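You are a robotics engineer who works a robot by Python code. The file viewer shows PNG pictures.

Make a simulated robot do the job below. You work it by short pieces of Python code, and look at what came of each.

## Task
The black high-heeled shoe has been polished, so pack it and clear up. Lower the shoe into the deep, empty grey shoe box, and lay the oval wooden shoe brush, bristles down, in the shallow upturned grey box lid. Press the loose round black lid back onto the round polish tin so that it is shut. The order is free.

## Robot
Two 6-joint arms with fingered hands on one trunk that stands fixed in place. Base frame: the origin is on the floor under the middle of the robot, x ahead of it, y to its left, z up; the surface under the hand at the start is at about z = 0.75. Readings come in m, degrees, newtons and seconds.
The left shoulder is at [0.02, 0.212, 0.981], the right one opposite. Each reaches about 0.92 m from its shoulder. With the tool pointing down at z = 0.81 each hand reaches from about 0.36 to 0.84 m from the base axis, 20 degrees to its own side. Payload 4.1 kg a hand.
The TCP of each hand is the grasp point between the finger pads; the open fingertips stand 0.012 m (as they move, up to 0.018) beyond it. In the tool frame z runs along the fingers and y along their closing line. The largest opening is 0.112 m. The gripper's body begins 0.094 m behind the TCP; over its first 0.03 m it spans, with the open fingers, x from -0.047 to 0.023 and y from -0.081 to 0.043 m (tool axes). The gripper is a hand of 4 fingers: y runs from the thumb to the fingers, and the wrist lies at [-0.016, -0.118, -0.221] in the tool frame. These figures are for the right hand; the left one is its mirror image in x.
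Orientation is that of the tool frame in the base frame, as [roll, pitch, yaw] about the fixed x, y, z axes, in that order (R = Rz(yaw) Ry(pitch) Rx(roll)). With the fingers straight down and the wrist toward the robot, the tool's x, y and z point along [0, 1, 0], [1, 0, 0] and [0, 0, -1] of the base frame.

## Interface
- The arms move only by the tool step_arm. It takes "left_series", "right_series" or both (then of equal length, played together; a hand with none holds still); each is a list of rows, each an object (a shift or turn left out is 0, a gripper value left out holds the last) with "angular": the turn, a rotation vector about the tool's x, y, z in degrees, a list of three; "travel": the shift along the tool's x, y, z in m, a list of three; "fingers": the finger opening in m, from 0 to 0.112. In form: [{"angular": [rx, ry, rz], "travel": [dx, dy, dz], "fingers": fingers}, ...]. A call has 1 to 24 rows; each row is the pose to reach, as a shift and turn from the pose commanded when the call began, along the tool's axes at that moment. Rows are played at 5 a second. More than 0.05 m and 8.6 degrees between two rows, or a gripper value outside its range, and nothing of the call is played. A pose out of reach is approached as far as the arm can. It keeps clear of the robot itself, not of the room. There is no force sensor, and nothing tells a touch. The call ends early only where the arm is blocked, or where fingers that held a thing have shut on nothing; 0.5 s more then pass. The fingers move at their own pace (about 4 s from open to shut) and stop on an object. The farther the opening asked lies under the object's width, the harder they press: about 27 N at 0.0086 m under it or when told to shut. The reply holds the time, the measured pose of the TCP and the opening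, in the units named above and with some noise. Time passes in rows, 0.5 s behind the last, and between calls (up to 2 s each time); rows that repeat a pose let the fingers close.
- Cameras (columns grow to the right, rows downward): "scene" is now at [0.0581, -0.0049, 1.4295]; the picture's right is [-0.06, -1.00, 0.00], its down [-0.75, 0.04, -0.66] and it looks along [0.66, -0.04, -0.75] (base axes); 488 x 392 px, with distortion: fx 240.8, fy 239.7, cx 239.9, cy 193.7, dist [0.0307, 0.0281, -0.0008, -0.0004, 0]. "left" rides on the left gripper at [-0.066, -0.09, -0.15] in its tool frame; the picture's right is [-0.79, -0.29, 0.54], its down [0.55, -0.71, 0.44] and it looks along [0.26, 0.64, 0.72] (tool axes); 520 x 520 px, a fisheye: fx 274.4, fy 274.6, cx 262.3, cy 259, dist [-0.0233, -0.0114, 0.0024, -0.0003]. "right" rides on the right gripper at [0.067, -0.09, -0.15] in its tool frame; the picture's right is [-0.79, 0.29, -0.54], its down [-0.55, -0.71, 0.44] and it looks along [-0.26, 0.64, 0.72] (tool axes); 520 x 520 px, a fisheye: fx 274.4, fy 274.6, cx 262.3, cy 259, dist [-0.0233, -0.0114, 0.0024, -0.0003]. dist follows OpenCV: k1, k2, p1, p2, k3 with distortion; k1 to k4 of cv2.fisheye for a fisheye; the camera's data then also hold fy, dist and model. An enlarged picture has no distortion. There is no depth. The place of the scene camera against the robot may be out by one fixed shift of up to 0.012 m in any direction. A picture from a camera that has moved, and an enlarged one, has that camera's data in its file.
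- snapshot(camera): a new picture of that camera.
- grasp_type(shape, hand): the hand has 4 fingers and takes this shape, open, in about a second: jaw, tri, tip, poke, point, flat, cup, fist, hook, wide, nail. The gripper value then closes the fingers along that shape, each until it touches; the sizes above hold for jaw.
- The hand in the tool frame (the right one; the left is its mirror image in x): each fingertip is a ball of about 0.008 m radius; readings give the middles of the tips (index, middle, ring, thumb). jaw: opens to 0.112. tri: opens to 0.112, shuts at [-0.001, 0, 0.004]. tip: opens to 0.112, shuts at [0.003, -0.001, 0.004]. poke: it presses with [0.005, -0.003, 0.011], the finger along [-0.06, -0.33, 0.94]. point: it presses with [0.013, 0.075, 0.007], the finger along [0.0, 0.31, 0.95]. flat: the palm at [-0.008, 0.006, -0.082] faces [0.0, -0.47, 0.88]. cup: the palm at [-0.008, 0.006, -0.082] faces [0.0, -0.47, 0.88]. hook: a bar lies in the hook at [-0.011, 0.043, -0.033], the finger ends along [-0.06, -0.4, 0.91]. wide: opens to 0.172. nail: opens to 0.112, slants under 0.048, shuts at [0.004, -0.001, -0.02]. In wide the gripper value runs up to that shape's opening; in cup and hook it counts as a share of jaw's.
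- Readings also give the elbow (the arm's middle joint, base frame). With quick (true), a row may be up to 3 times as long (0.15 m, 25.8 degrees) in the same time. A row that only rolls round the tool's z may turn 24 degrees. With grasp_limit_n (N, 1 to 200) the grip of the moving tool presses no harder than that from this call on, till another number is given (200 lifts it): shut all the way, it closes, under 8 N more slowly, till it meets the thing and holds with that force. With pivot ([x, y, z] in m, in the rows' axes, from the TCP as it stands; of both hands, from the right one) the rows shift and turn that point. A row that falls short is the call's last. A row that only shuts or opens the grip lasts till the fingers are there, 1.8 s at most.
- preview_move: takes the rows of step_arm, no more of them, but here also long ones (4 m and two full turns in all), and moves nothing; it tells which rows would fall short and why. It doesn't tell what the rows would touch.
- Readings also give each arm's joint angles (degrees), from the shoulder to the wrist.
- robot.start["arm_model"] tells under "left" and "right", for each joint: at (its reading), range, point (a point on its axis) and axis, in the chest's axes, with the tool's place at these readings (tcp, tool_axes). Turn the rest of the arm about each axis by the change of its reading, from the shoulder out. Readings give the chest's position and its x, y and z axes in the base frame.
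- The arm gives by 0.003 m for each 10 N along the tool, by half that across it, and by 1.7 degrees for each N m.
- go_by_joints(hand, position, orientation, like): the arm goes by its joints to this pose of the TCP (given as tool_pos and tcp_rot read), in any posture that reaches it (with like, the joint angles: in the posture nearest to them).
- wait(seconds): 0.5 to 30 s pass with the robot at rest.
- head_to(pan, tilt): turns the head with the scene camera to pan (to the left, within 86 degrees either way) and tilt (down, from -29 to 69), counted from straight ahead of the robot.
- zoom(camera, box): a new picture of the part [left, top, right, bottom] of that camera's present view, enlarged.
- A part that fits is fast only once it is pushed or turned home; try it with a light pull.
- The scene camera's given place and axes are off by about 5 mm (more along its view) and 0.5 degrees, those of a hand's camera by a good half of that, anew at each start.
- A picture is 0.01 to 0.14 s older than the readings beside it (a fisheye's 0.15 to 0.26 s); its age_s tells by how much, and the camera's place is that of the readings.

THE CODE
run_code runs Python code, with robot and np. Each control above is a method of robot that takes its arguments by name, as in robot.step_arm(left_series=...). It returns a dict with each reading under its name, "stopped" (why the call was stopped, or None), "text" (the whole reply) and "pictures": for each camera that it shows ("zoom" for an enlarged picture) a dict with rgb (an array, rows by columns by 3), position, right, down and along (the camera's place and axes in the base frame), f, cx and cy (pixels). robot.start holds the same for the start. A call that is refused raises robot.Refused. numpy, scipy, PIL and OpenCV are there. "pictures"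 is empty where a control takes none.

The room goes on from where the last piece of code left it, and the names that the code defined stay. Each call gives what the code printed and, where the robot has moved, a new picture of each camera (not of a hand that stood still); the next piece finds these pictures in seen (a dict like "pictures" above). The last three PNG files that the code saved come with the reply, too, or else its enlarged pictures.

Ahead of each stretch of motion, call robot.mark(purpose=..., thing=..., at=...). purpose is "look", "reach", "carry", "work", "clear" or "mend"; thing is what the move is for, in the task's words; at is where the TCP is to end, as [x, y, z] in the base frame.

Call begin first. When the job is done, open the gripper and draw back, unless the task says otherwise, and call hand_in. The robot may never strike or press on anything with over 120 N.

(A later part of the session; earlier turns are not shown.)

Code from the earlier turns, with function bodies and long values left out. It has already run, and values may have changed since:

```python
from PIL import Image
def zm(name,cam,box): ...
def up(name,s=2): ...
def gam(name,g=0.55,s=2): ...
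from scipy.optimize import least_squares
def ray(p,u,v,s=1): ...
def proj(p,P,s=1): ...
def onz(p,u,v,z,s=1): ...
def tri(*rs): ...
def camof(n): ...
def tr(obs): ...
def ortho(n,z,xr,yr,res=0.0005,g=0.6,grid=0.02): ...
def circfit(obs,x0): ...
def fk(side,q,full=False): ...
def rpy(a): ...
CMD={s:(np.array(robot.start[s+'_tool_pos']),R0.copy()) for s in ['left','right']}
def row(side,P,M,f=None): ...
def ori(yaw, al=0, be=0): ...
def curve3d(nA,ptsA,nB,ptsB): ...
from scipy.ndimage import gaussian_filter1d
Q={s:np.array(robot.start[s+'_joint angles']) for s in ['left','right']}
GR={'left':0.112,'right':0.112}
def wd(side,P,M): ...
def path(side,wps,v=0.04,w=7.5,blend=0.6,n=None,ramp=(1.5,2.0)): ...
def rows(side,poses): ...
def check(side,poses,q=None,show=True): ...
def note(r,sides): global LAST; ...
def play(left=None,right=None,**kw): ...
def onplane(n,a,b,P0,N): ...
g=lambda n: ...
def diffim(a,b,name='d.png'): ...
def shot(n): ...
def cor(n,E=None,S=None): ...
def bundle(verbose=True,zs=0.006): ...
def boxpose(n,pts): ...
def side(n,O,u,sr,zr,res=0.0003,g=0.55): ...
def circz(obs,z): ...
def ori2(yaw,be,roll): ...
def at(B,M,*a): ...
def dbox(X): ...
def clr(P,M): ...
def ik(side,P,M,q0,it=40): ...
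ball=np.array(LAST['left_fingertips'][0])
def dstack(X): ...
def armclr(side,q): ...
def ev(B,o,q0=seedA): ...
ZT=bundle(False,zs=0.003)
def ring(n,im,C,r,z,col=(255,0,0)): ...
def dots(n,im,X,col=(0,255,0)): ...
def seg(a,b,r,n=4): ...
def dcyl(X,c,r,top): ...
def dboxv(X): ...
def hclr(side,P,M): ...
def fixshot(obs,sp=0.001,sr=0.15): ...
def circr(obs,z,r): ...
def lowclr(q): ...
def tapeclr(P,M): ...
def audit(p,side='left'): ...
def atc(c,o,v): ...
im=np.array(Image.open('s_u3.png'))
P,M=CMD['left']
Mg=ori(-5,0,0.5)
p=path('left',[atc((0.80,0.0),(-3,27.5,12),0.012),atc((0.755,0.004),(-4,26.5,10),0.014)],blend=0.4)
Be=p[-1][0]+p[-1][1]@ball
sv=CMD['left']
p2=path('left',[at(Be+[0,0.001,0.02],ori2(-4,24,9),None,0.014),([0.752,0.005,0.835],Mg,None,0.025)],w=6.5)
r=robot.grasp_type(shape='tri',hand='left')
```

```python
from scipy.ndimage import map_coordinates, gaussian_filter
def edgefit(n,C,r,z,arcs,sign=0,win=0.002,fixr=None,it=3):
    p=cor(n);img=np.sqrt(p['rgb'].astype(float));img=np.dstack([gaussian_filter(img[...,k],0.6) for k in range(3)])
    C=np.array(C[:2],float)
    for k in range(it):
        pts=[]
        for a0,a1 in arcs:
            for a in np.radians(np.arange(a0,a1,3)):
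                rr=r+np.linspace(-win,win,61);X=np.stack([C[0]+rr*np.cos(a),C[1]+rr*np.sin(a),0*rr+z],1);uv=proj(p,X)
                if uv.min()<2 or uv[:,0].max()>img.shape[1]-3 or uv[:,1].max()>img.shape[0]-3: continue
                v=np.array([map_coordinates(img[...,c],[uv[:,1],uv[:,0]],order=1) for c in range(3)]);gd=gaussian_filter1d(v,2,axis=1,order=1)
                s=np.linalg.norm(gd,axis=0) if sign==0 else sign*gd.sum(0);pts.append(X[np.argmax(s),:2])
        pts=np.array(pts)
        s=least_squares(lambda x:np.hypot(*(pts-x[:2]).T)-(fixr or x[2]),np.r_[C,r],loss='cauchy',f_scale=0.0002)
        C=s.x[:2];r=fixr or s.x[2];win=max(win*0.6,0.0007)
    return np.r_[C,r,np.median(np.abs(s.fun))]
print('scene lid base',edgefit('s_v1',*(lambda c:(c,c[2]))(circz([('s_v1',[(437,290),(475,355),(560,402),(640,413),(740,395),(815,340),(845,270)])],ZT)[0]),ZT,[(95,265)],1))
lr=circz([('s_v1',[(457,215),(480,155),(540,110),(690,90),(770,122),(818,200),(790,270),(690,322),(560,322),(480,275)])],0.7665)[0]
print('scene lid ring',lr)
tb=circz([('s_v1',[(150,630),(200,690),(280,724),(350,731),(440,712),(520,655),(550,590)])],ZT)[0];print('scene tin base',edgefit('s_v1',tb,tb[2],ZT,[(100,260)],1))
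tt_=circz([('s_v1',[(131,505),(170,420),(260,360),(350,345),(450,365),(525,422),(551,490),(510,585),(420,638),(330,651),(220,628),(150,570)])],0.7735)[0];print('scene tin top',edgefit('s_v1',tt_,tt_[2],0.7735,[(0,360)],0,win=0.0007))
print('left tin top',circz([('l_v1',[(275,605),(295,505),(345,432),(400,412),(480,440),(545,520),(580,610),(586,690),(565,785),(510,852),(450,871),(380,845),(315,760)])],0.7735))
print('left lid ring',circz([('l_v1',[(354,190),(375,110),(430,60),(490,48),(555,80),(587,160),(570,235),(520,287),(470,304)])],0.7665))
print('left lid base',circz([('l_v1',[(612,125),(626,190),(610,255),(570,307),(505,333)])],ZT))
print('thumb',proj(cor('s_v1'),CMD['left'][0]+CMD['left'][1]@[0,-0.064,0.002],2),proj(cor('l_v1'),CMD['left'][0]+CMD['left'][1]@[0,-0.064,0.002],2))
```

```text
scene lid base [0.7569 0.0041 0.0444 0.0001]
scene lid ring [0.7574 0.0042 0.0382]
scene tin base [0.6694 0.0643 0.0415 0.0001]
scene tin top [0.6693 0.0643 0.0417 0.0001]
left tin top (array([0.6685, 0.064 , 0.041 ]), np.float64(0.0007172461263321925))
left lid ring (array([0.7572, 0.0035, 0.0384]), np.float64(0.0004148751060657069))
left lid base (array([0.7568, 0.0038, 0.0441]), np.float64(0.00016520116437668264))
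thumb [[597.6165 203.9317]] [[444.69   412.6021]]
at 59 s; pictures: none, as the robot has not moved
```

```python
Pg=np.array([0.7572,0.0047,0.7648])
p=path('left',[(Pg+[0,0,0.035],Mg,0.112,0.02),(Pg,Mg,0.103,0.012)])
r=play(left=p+[(Pg,Mg,0.0)],grasp_limit_n=12);P,M=fk('left',Q['left']);print(P-CMD['left'][0])
zm('l_v2','left',[200,220,400,420]);gam('l_v2',0.5)
zm('s_v2','scene',[192,155,244,203]);gam('s_v2',0.5)
```

```text
t 61.7 stopped None
left [0.7568 0.0043 0.7638] err [-0.0004 -0.0004 -0.001 ] [-0.  -0.   0.3] w 0.0856 [[-0.0112, 0.0504, 0.0052], [0.0109, 0.0505, 0.004], [0.0274, -0.024, -0.0532], [0.0, -0.049, 0.0036]] [-18.5  75.6   0.   55.3 -58.8  28.4  55. ]
[-0.0011 -0.0009 -0.0001]
at 62 s; pictures: scene, left, l_v2.png, s_v2.png
```

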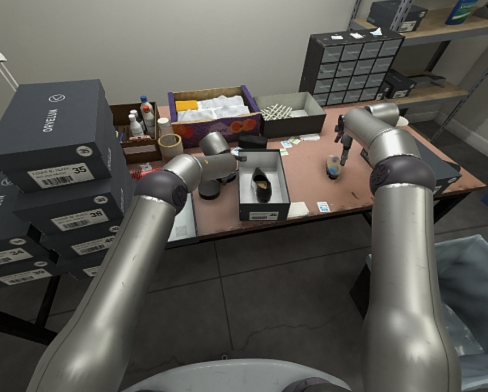

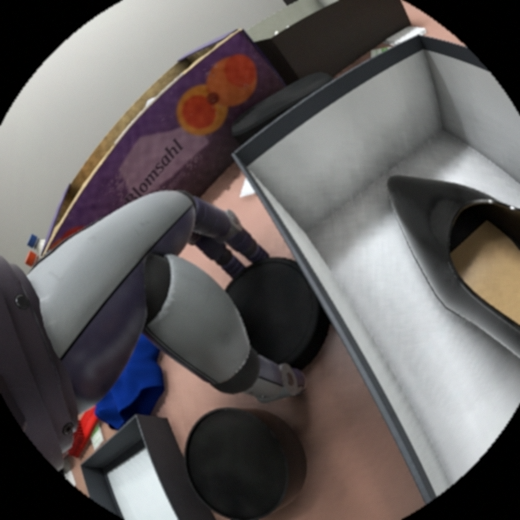

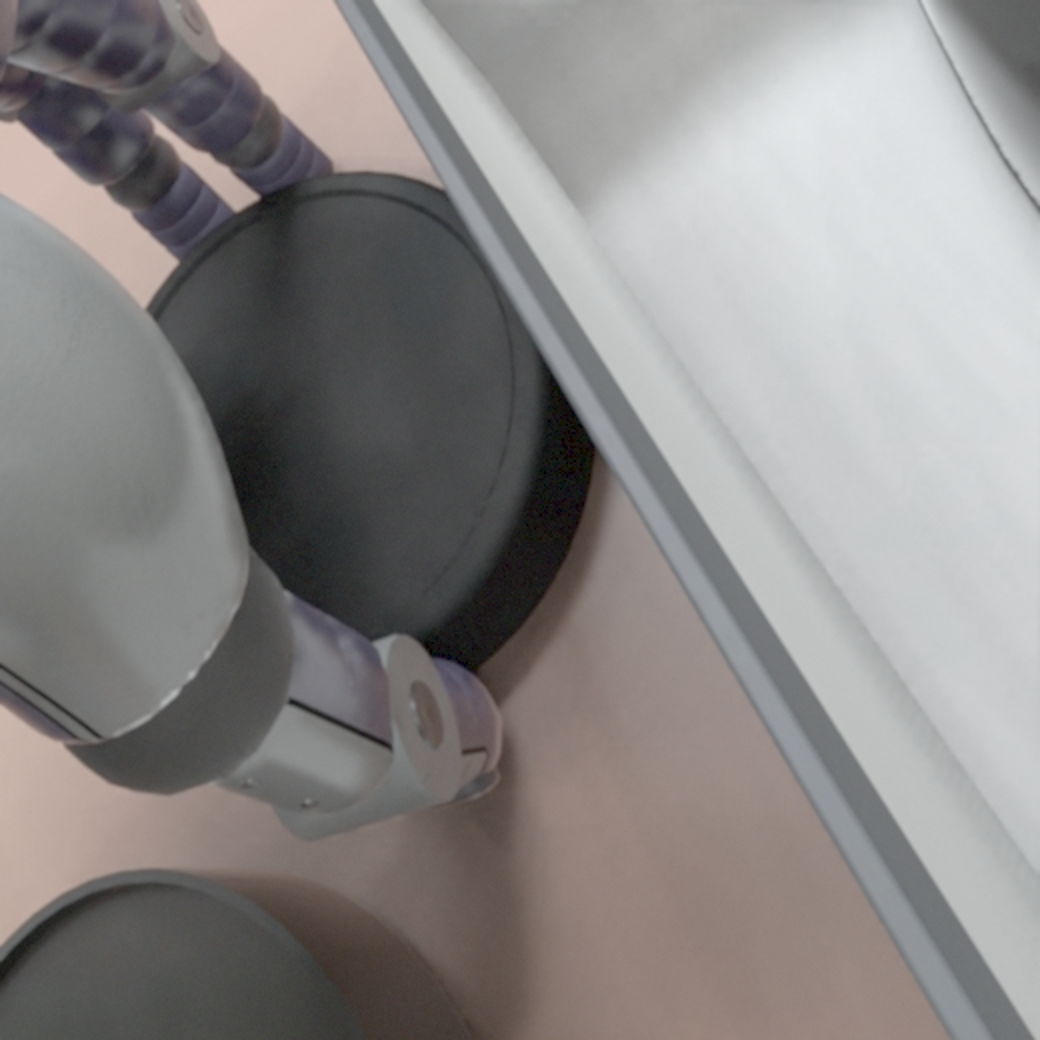

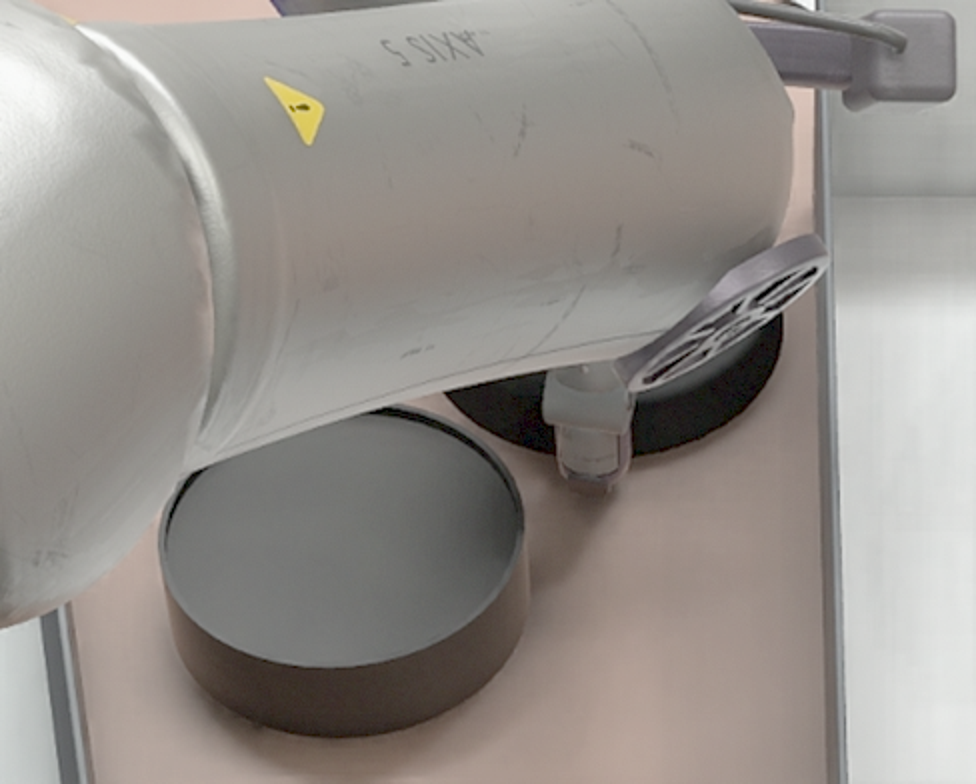

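```python
Lb=edgefit('s_v2',(0.757,0.004),0.0444,ZT,[(125,150),(190,262)],1,fixr=0.0444);print(Lb)
TINB=edgefit('s_v2',(0.6694,0.0643),0.0415,ZT,[(100,260)],1,fixr=0.0415);print(TINB)
RINGPX=[(156,320),(210,250),(280,207),(350,194),(430,215),(485,275),(513,370),(500,470),(470,535),(428,592)]
print(circz([('l_v2',RINGPX)],0.7665),edgefit('l_v2',(0.757,0.004),0.0443,ZT,[(192,255)],1,fixr=0.0443))
Lt=Mg.T@(np.r_[Lb[:2],ZT]-Pg);print('lid bottom in tool',Lt)
Mp=ori(3,0,0.5)
Pp=np.r_[TINB[:2],ZT+0.025+0.005]-Mp@Lt
p=path('left',[(Pg+[-0.002,0.002,0.043],Mg,None,0.018),(Pp+[0.004,-0.003,0.016],Mp,None,0.025),(Pp,Mp,None,0.009)],blend=0.45)
audit(p)
robot.mark(purpose='carry',thing='round black lid',at=(Pp-[0,0,0.005]).tolist())
r=play(left=p);P,M=fk('left',Q['left']);print(P-CMD['left'][0])
zm('l_v3','left',[200,220,400,420]);gam('l_v3',0.5);diffim('l_v2','l_v3')
zm('s_v3','scene',[188,165,238,207]);gam('s_v3',0.5)
```

```text
[0.7576 0.0043 0.0444 0.0001]
[0.6697 0.0643 0.0415 0.0001]
(array([0.7565, 0.004 , 0.0382]), np.float64(0.00038241128849629547)) [0.7569 0.0044 0.0443 0.0001]
lid bottom in tool [-0.0003  0.0003  0.0162]
[ 0.756 -0.     0.768] box 0.030 stack 0.075 low 0.067 tape 0.075 wd 0.644 sv -0.024 e 0.0000 [-19.  75.   0.  55. -57.  29.  53.]
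[0.755 0.001 0.785] box 0.031 stack 0.079 low 0.078 tape 0.079 wd 0.644 sv -0.025 e 0.0000 [-19.  74.   0.  55. -55.  30.  51.]
[0.752 0.003 0.801] box 0.034 stack 0.083 low 0.091 tape 0.085 wd 0.641 sv -0.027 e 0.0000 [-20.  72.   0.  56. -54.  31.  51.]
[0.737 0.013 0.806] box 0.043 stack 0.085 low 0.102 tape 0.084 wd 0.624 sv -0.028 e 0.0000 [-19.  67.   0.  67. -64.  28.  63.]
[0.717 0.027 0.807] box 0.054 stack 0.073 low 0.112 tape 0.082 wd 0.601 sv -0.030 e 0.0000 [-17.  62.   0.  78. -77.  26.  77.]
[0.696 0.041 0.808] box 0.066 stack 0.062 low 0.119 tape 0.084 wd 0.578 sv -0.034 e 0.0000 [-16.  58.   0.  87. -88.  26.  89.]
[0.678 0.053 0.807] box 0.076 stack 0.052 low 0.125 tape 0.088 wd 0.558 sv -0.037 e 0.0000 [-15.  55.   0.  93. -96.  27.  99.]
[0.671 0.058 0.801] box 0.079 stack 0.048 low 0.122 tape 0.087 wd 0.550 sv -0.039 e 0.0000 [ -14.   55.    0.   95. -100.   27.  103.]
[0.67  0.059 0.795] box 0.080 stack 0.045 low 0.119 tape 0.085 wd 0.548 sv -0.039 e 0.0000 [ -14.   55.    0.   96. -102.   27.  105.]
[0.669 0.059 0.792] box 0.080 stack 0.044 low 0.117 tape 0.084 wd 0.547 sv -0.039 e 0.0000 [ -13.   55.    0.   96. -103.   27.  106.]
every row is in reach
t 64.1 stopped None
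left [0.6703 0.0645 0.7953] err [ 0.0011 -0.0001  0.0005] [-0.01  0.2  -0.  ] w 0.0855 [[-0.0112, 0.0504, 0.0052], [0.0111, 0.05, 0.0042], [0.0284, -0.0242, -0.063], [0.0003, -0.05, 0.0044]] [ -13.7   55.     0.    95.8 -102.1   26.7  105. ]
[ 0.0007 -0.0009  0.0017]
at 64 s; pictures: scene, left, l_v3.png, d.png, s_v3.png
```

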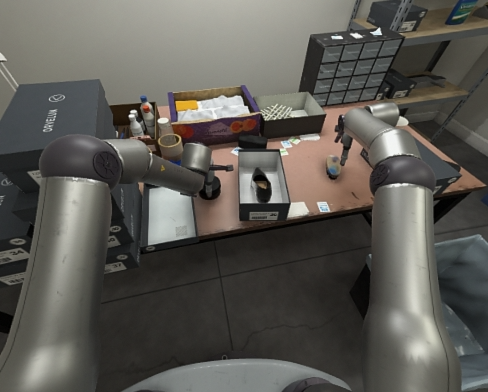

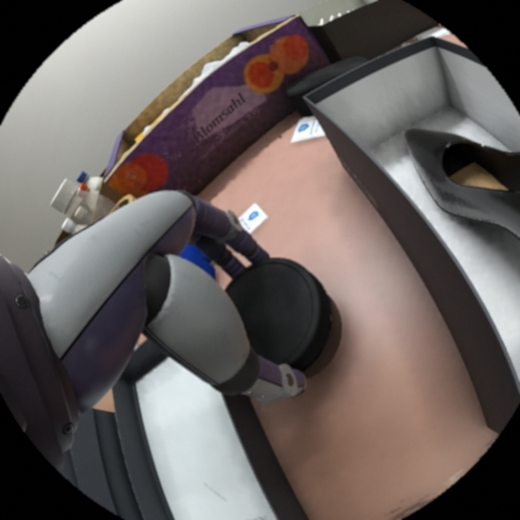

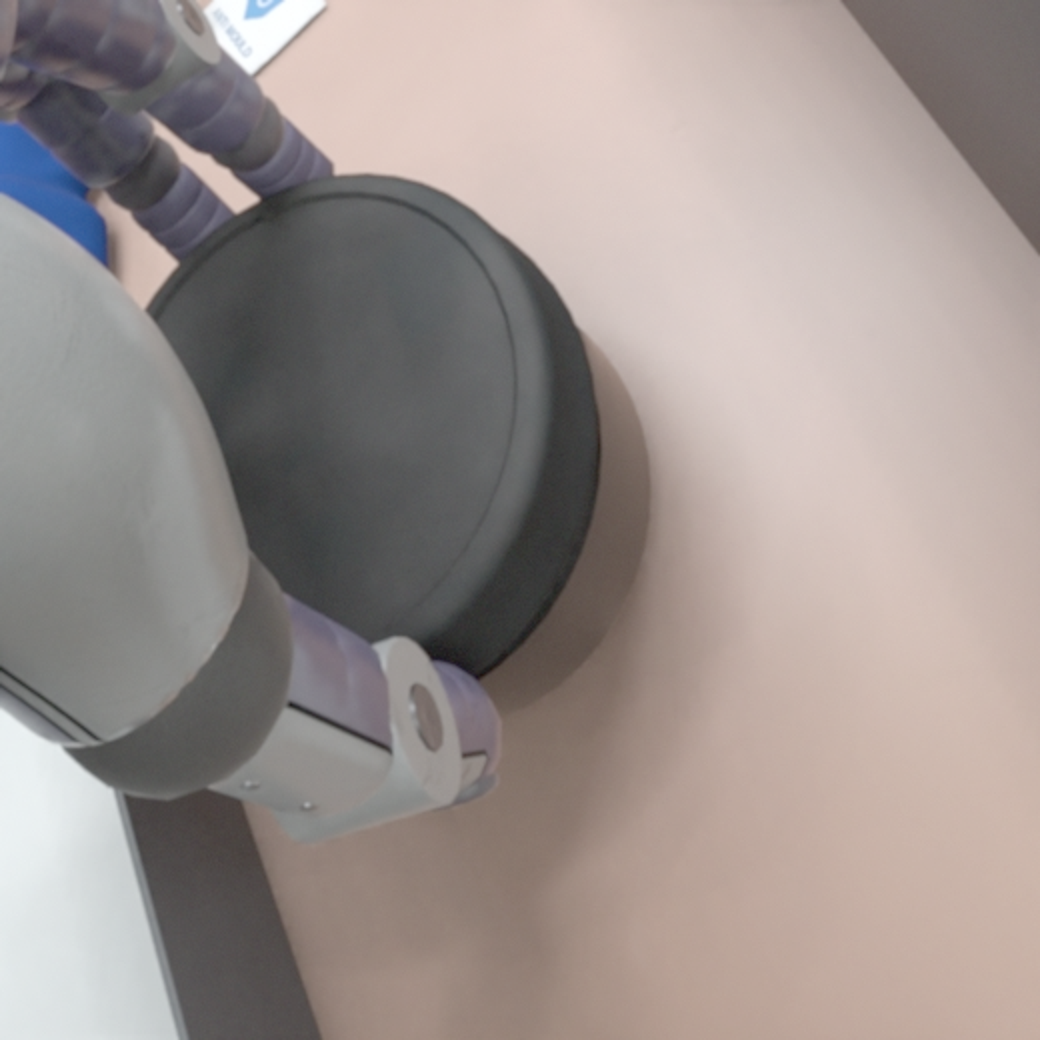

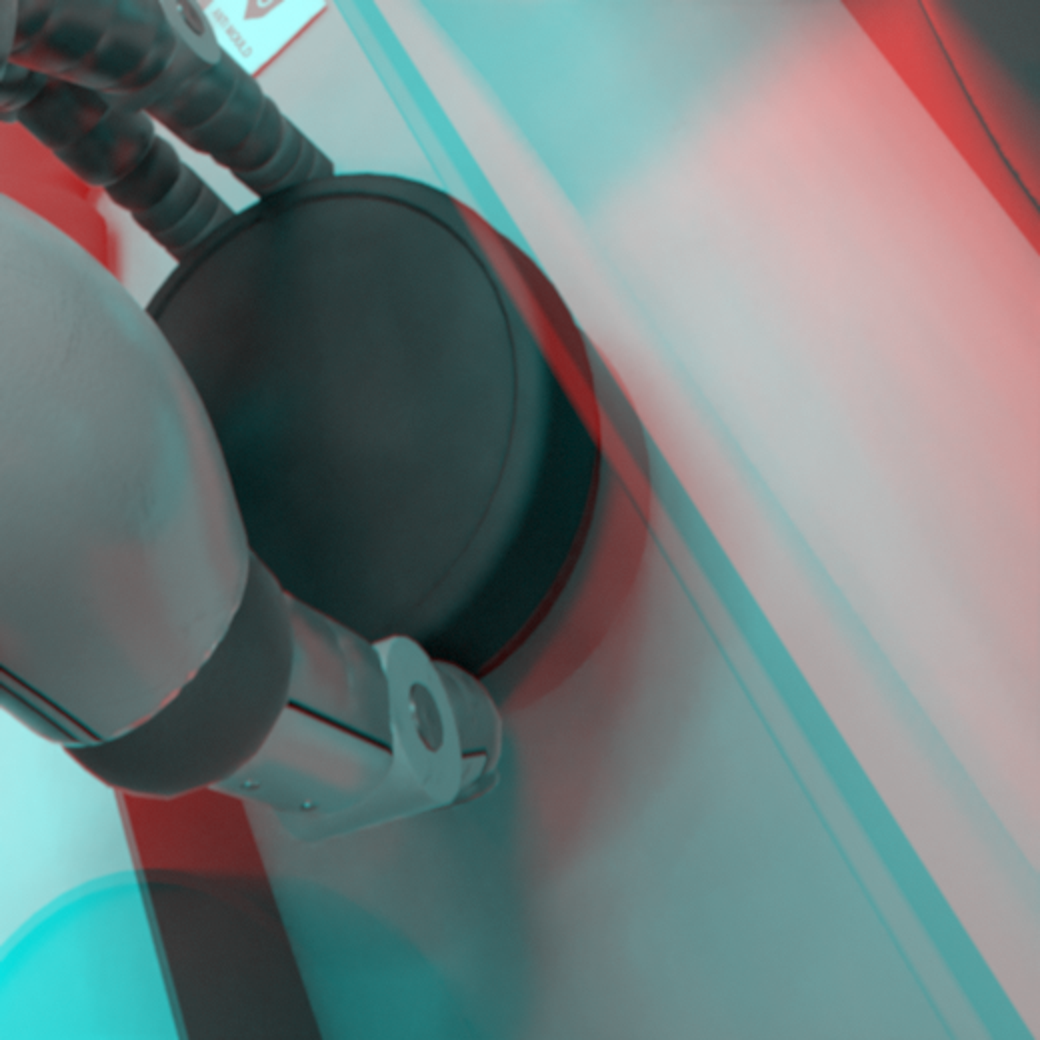

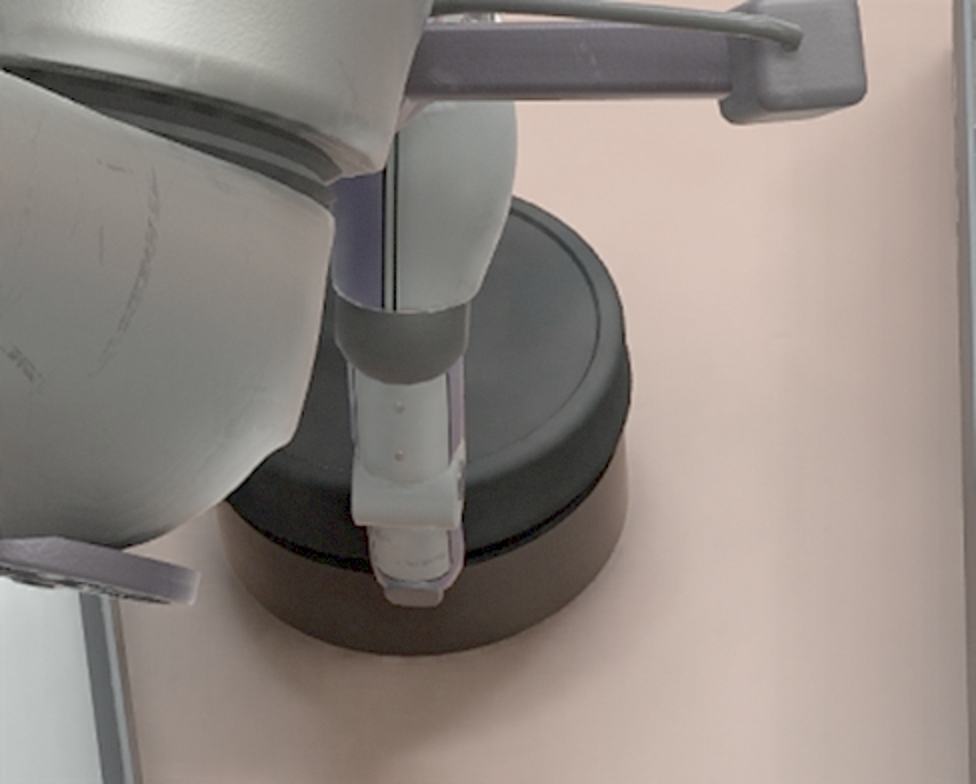

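```python
sr=[('s_v3',[(513,210),(560,243),(590,285),(599,325),(587,372),(550,418),(480,458),(300,455)])]
lrp=[('l_v3',[(156,321),(210,252),(280,209),(350,195),(430,216),(488,275),(516,370),(503,470),(473,537),(425,600)])]
tl_=edgefit('l_v3',TINB,0.0415,ZT,[(200,275)],1,fixr=0.0415);print('left tin base',tl_,circz([('l_v3',[(585,335),(630,400),(650,480),(640,560),(605,635),(560,682),(510,712)])],ZT))
print('scene tin base',edgefit('s_v3',TINB,0.0415,ZT,[(110,260)],1,fixr=0.0415))
for dz in [0.029,0.030,0.031,0.032]:
    print(dz,'scene ring',circr(sr,0.7665+dz,0.0382)[0]-TINB[:2],'left ring',circz(lrp,0.7665+dz)[0]-np.r_[tl_[:2],0])
zm('l_v4','left',[285,300,355,385]);gam('l_v4',0.45)
```

```text
left tin base [0.6679 0.0658 0.0415 0.    ] (array([0.6677, 0.0657, 0.0412]), np.float64(0.00014625035025411792))
scene tin base [0.6697 0.0643 0.0415 0.0001]
0.029 scene ring [0.0031 0.0003] left ring [0.003  0.0016 0.0394]
0.03 scene ring [0.0021 0.0002] left ring [0.0024 0.0011 0.0392]
0.031 scene ring [0.0012 0.0002] left ring [0.0018 0.0006 0.0389]
0.032 scene ring [0.0002 0.0001] left ring [0.0012 0.0001 0.0386]
at 64 s; pictures: l_v4.png
```

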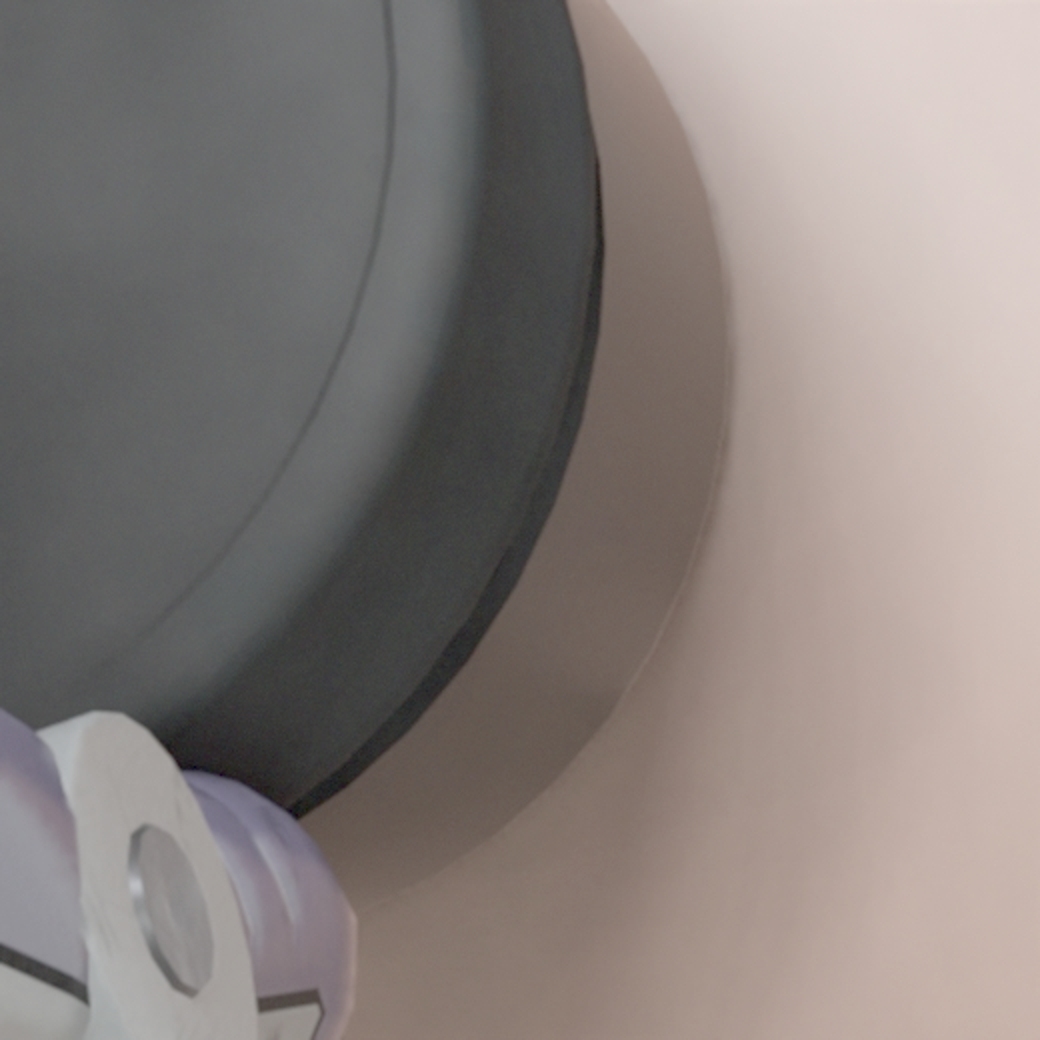

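```python
Pc=Pp+[-0.0017,-0.0004,0]
p=path('left',[(Pc+[0,0,-0.002],Mp,None,0.002),(Pc+[0,0,-0.0105],Mp,None,0.002)],blend=0)
r=play(left=p);P,M=fk('left',Q['left']);print(P-CMD['left'][0])
zm('l_v5','left',[200,220,400,420]);gam('l_v5',0.5);diffim('l_v3','l_v5')
zm('s_v5','scene',[188,165,238,207]);gam('s_v5',0.5)
print('scene tin base',edgefit('s_v5',TINB,0.0415,ZT,[(110,165),(200,260)],1,fixr=0.0415))
```

```text
t 65.9 stopped None
left [0.6682 0.0648 0.789 ] err [0.0007 0.0006 0.0047] [ 0.11 -0.19  0.2 ] w 0.0843 [[-0.011, 0.0494, 0.0058], [0.011, 0.0487, 0.005], [0.0284, -0.0242, -0.063], [-0.0003, -0.0513, 0.0023]] [ -13.1   55.5    0.    96.4 -105.5   26.7  108. ]
[ 0.0011 -0.0007  0.0048]
scene tin base [0.6701 0.0647 0.0415 0.0001]
at 66 s; pictures: scene, left, l_v5.png, d.png, s_v5.png
```

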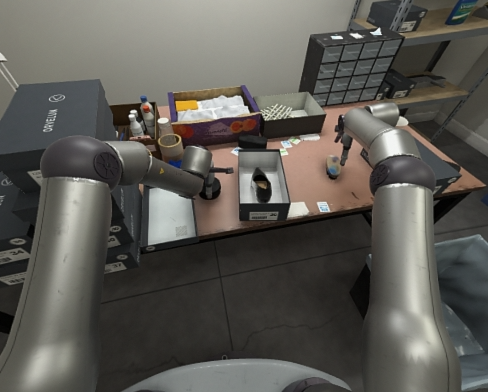

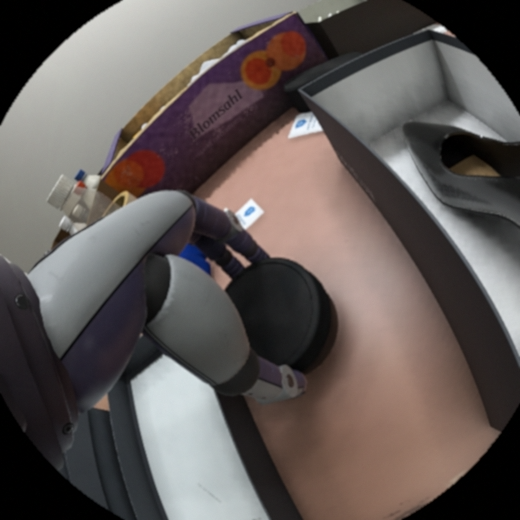

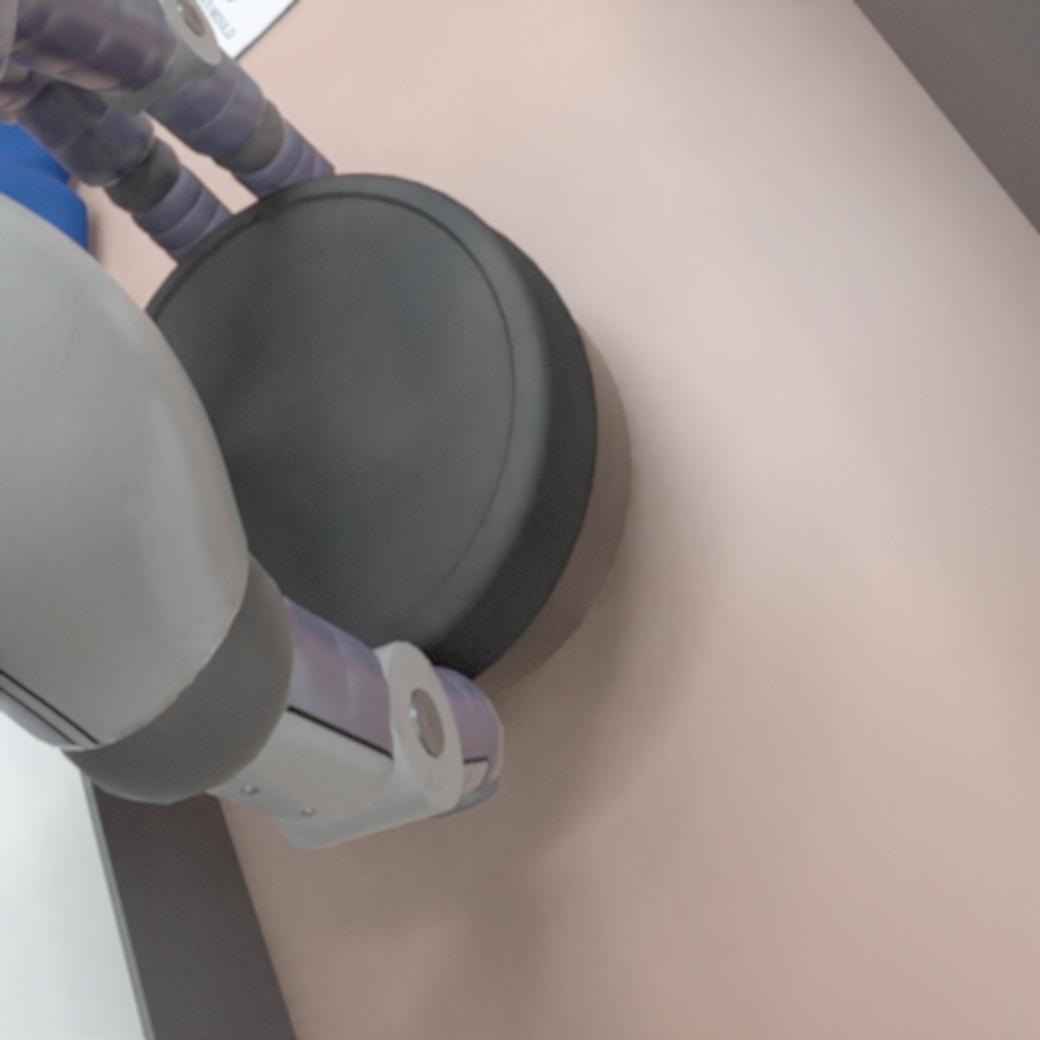

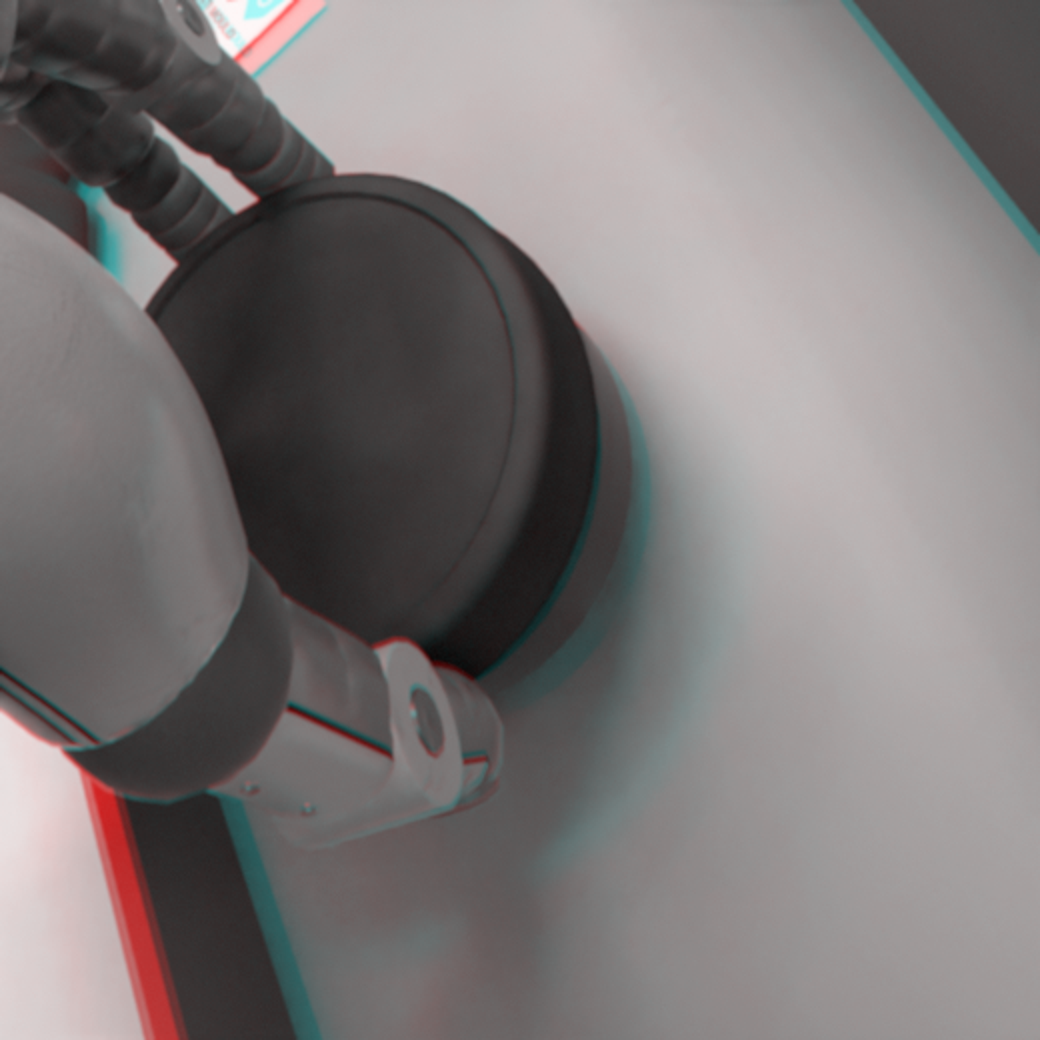

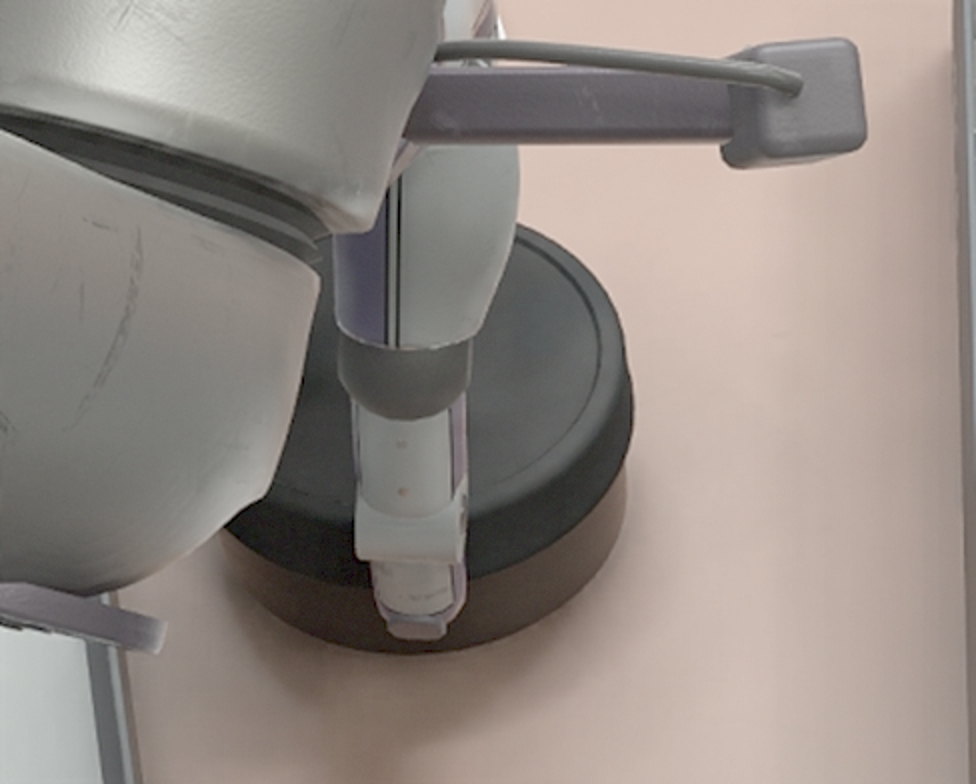

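```python
def linefit(n,C,r,z,arcs,win=0.0012,fixr=None):
    p=cor(n);img=gaussian_filter(np.sqrt(p['rgb'].astype(float)).mean(2),0.6);C=np.array(C[:2],float)
    for k in range(3):
        pts=[]
        for a0,a1 in arcs:
            for a in np.radians(np.arange(a0,a1,4)):
                rr=r+np.linspace(-2*win,2*win,81);v=0
                for da in np.radians(np.linspace(-2,2,9)):
                    uv=proj(p,np.stack([C[0]+rr*np.cos(a+da),C[1]+rr*np.sin(a+da),0*rr+z],1));v=v+map_coordinates(img,[uv[:,1],uv[:,0]],order=1)
                s=gaussian_filter1d(v,4,order=2)[20:61];rb=rr[20+np.argmax(s)];pts.append(C+rb*np.array([np.cos(a),np.sin(a)]))
        pts=np.array(pts);s=least_squares(lambda x:np.hypot(*(pts-x[:2]).T)-(fixr or x[2]),np.r_[C,r],loss='cauchy',f_scale=0.0002);C=s.x[:2];r=fixr or s.x[2]
    return np.r_[C,r,np.median(np.abs(s.fun))]
np.set_printoptions(precision=5,suppress=True)
print('on table: scene',linefit('s_v1',(0.7574,0.0042),0.0382,0.7665,[(35,130),(230,340)]),edgefit('s_v1',(0.757,0.004),0.0444,ZT,[(95,265)],1))
print('on table: left',linefit('l_v2',(0.7565,0.004),0.0382,0.7665,[(-150,35)]),edgefit('l_v2',(0.757,0.004),0.0443,ZT,[(192,255)],1,fixr=0.0444))
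ts=edgefit('s_v5',TINB,0.0415,ZT,[(110,165),(200,260)],1,fixr=0.0415)
c0=circr([('l_v5',[(600,352),(627,420),(632,475),(620,555),(585,620),(545,662),(500,692)])],ZT,0.0415)[0];print('left tin manual',c0)
tl_=edgefit('l_v5',c0,0.0415,ZT,[(200,275)],1,fixr=0.0415,win=0.001);print(ts,tl_)
for dz in [0.022,0.023,0.024,0.025,0.026]:
    print(dz,'scene ring',linefit('s_v5',ts,0.0382,0.7665+dz,[(215,310)],fixr=0.0382,win=0.002)[:2]-ts[:2],'skirt',edgefit('s_v5',ts,0.0444,ZT+dz,[(120,160),(200,268)],1,fixr=0.0444,win=0.003)[:2]-ts[:2],
      'left ring',linefit('l_v5',tl_,0.0382,0.7665+dz,[(-150,40)],win=0.002)[:3]-np.r_[tl_[:2],0],'skirt',edgefit('l_v5',tl_,0.0444,ZT+dz,[(200,300)],1,fixr=0.0444)[:2]-tl_[:2])
np.set_printoptions(precision=4,suppress=True)
```

```text
on table: scene [0.75677 0.00414 0.03855 0.00002] [0.75686 0.00414 0.04438 0.00008]
on table: left [0.75675 0.00377 0.0381  0.00005] [0.75696 0.00445 0.0444  0.00007]
left tin manual [0.6701  0.06585]
[0.67005 0.06474 0.0415  0.00007] [0.67037 0.06598 0.0415  0.00007]
0.022 scene ring [0.00134 0.00013] skirt [0.00082 0.00071] left ring [0.00063 0.00221 0.03975] skirt [-0.00006  0.00077]
0.023 scene ring [0.0004  0.00008] skirt [-0.00003  0.00061] left ring [0.00002 0.0017  0.03948] skirt [-0.00045  0.00056]
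0.024 scene ring [-0.00055  0.00003] skirt [-0.0009   0.00054] left ring [-0.00058  0.00119  0.03923] skirt [-0.00089  0.00037]
0.025 scene ring [-0.00151 -0.00002] skirt [-0.00175  0.00044] left ring [-0.0012   0.00068  0.03897] skirt [-0.00132  0.0002 ]
0.026 scene ring [-0.00243 -0.00007] skirt [-0.00263  0.00037] left ring [-0.0018   0.00016  0.03869] skirt [-0.00169 -0.     ]
at 66 s; pictures: none, as the robot has not moved
```

```python
Pc=Pc+[0.0005,-0.0004,0]
robot.mark(purpose='work',thing='round black lid',at=(Pc+[0,0,-0.0165]).tolist())
p=path('left',[(Pc+[0,0,-0.0165],Mp,None,0.0015)],blend=0)
r=play(left=p,grasp_limit_n=30);P,M=fk('left',Q['left']);print(P-CMD['left'][0])
zm('l_v6','left',[200,220,400,420]);diffim('l_v5','l_v6')
zm('s_v6','scene',[188,165,238,207]);gam('s_v6',0.5)
print('scene tin base',edgefit('s_v6',TINB,0.0415,ZT,[(110,165),(200,260)],1,fixr=0.0415))
```

```text
t 67.1 stopped None
left [0.6672 0.0646 0.7802] err [-0.0008  0.0008  0.0019] [-0.01  0.2   0.2 ] w 0.0814 [[-0.011, 0.0494, 0.0058], [0.0107, 0.0498, 0.004], [0.0284, -0.0242, -0.063], [-0.0001, -0.0486, 0.0033]] [ -12.7   56.3    0.    96.3 -106.4   26.7  108.9]
[-0.0003  0.0002  0.0021]
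scene tin base [0.6694 0.0654 0.0415 0.0001]
at 67 s; pictures: scene, left, l_v6.png, d.png, s_v6.png
```

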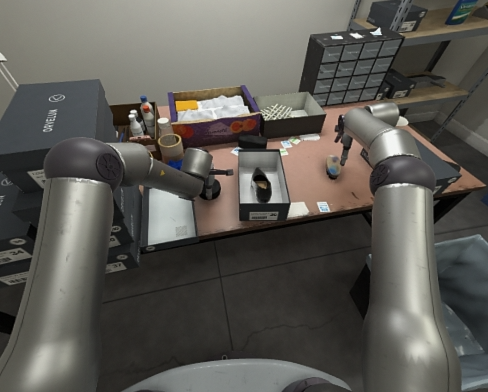

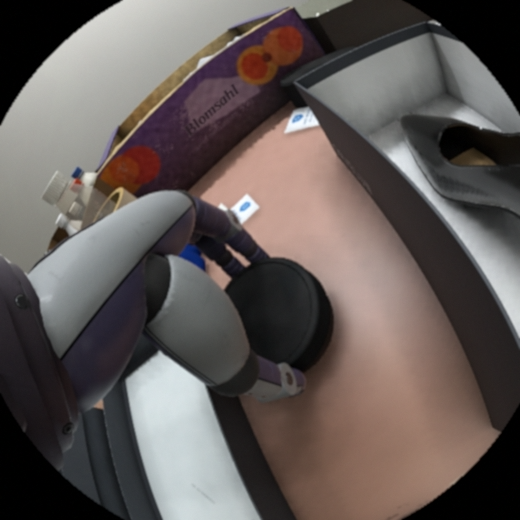

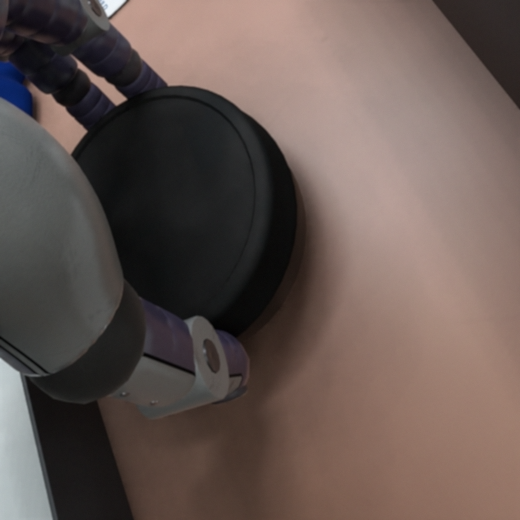

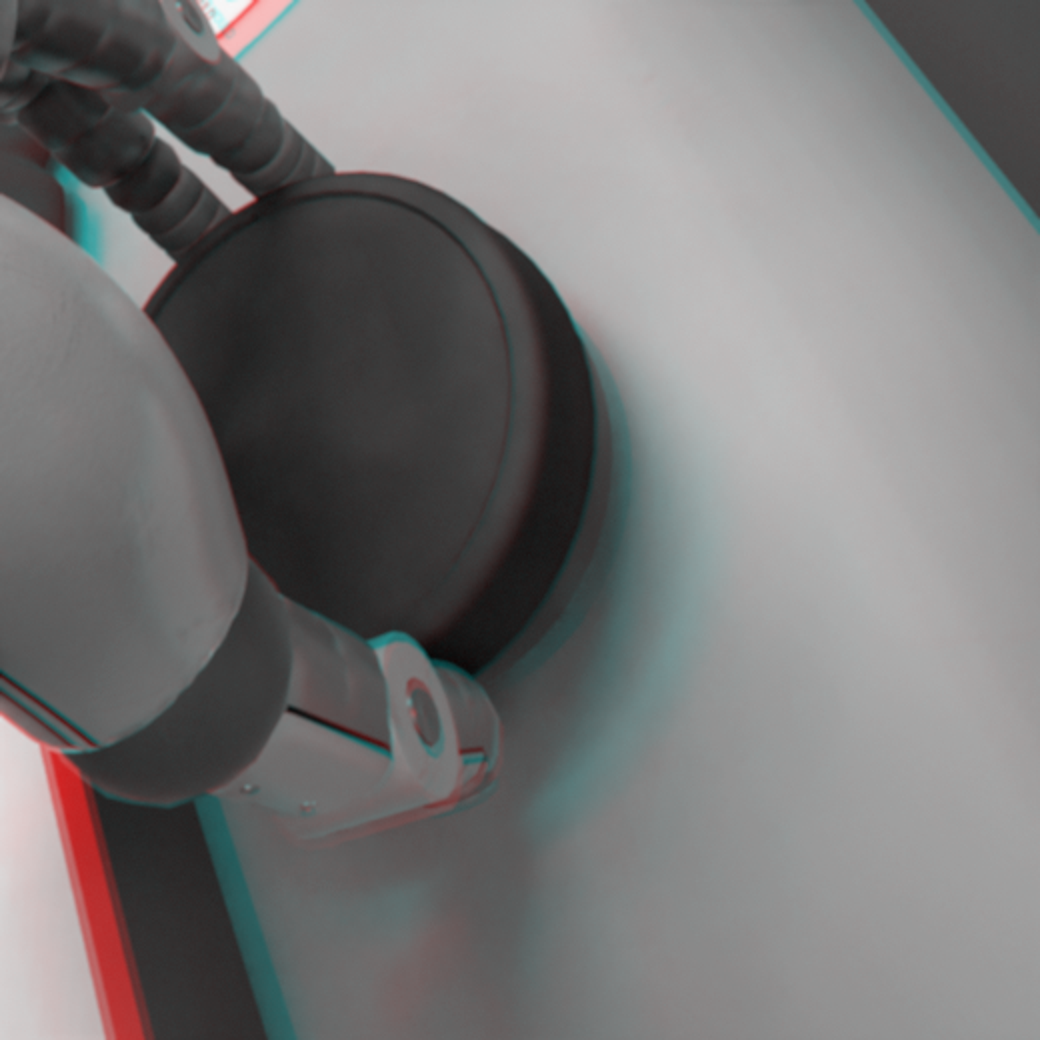

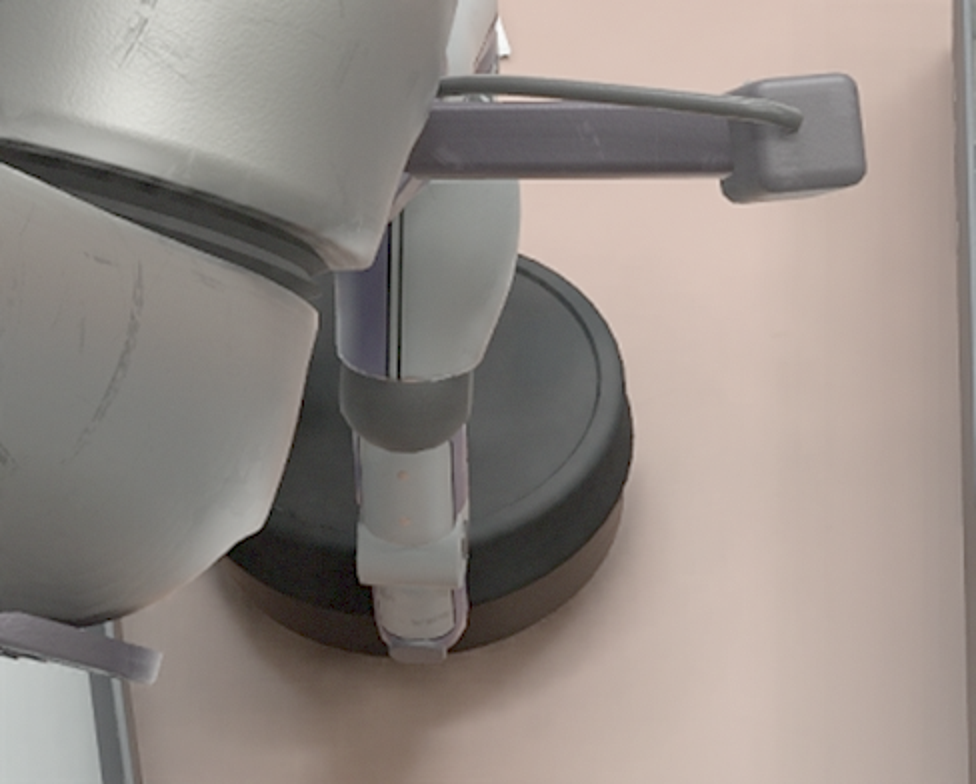

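```python
def seat(n):
    ts=edgefit(n,TINB,0.0415,ZT,[(115,160),(205,255)],1,fixr=0.0415)
    best=[]
    for dz in np.arange(0.006,0.019,0.002):
        c=linefit(n,ts,0.0382,0.7665+dz,[(215,310)],fixr=0.0385,win=0.002);best.append((round(dz,3),(c[:2]-ts[:2]).round(4),round(c[3],5)))
    print(ts,*best,sep='\n')
seat('s_v6')
robot.mark(purpose='work',thing='round black lid',at=(Pc+[0,0,-0.025]).tolist())
p=path('left',[(Pc+[0,0,-0.025],Mp,None,0.0018)],blend=0)
r=play(left=p);P,M=fk('left',Q['left']);print(P-CMD['left'][0])
zm('l_v7','left',[200,220,400,420]);diffim('l_v6','l_v7')
zm('s_v7','scene',[188,165,238,207]);gam('s_v7',0.5);seat('s_v7')
```

```text
[0.6695 0.0653 0.0415 0.0001]
(np.float64(0.006), array([-0.0007,  0.0004]), np.float64(0.00121))
(np.float64(0.008), array([ 0.0035, -0.0044]), np.float64(0.00026))
(np.float64(0.01), array([ 0.0013, -0.0043]), np.float64(0.00028))
(np.float64(0.012), array([0.0038, 0.0004]), np.float64(0.0001))
(np.float64(0.014), array([0.0019, 0.0003]), np.float64(5e-05))
(np.float64(0.016), array([-0.    ,  0.0002]), np.float64(1e-05))
(np.float64(0.018), array([-0.0019,  0.0001]), np.float64(1e-05))
t 68.6 stopped None
left [0.6687 0.0649 0.778 ] err [0.0007 0.0011 0.0082] [0.09 0.11 0.2 ] w 0.0806 [[-0.0104, 0.0481, 0.0048], [0.011, 0.049, 0.0045], [0.0284, -0.0242, -0.063], [0.0, -0.0497, 0.0032]] [ -12.6   56.7    0.    96.  -106.8   26.7  109.2]
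[ 0.0008 -0.0004  0.008 ]
[0.6699 0.0654 0.0415 0.0001]
(np.float64(0.006), array([-0.0007, -0.0006]), np.float64(0.00119))
(np.float64(0.008), array([ 0.0021, -0.0047]), np.float64(0.00024))
(np.float64(0.01), array([0.0046, 0.0002]), np.float64(2e-05))
(np.float64(0.012), array([0.0027, 0.0001]), np.float64(0.0))
(np.float64(0.014), array([ 0.0009, -0.    ]), np.float64(0.0))
(np.float64(0.016), array([-0.001 , -0.0001]), np.float64(0.0))
(np.float64(0.018), array([-0.0029, -0.0002]), np.float64(0.0))
at 69 s; pictures: scene, l_v7.png, d.png, s_v7.png
```

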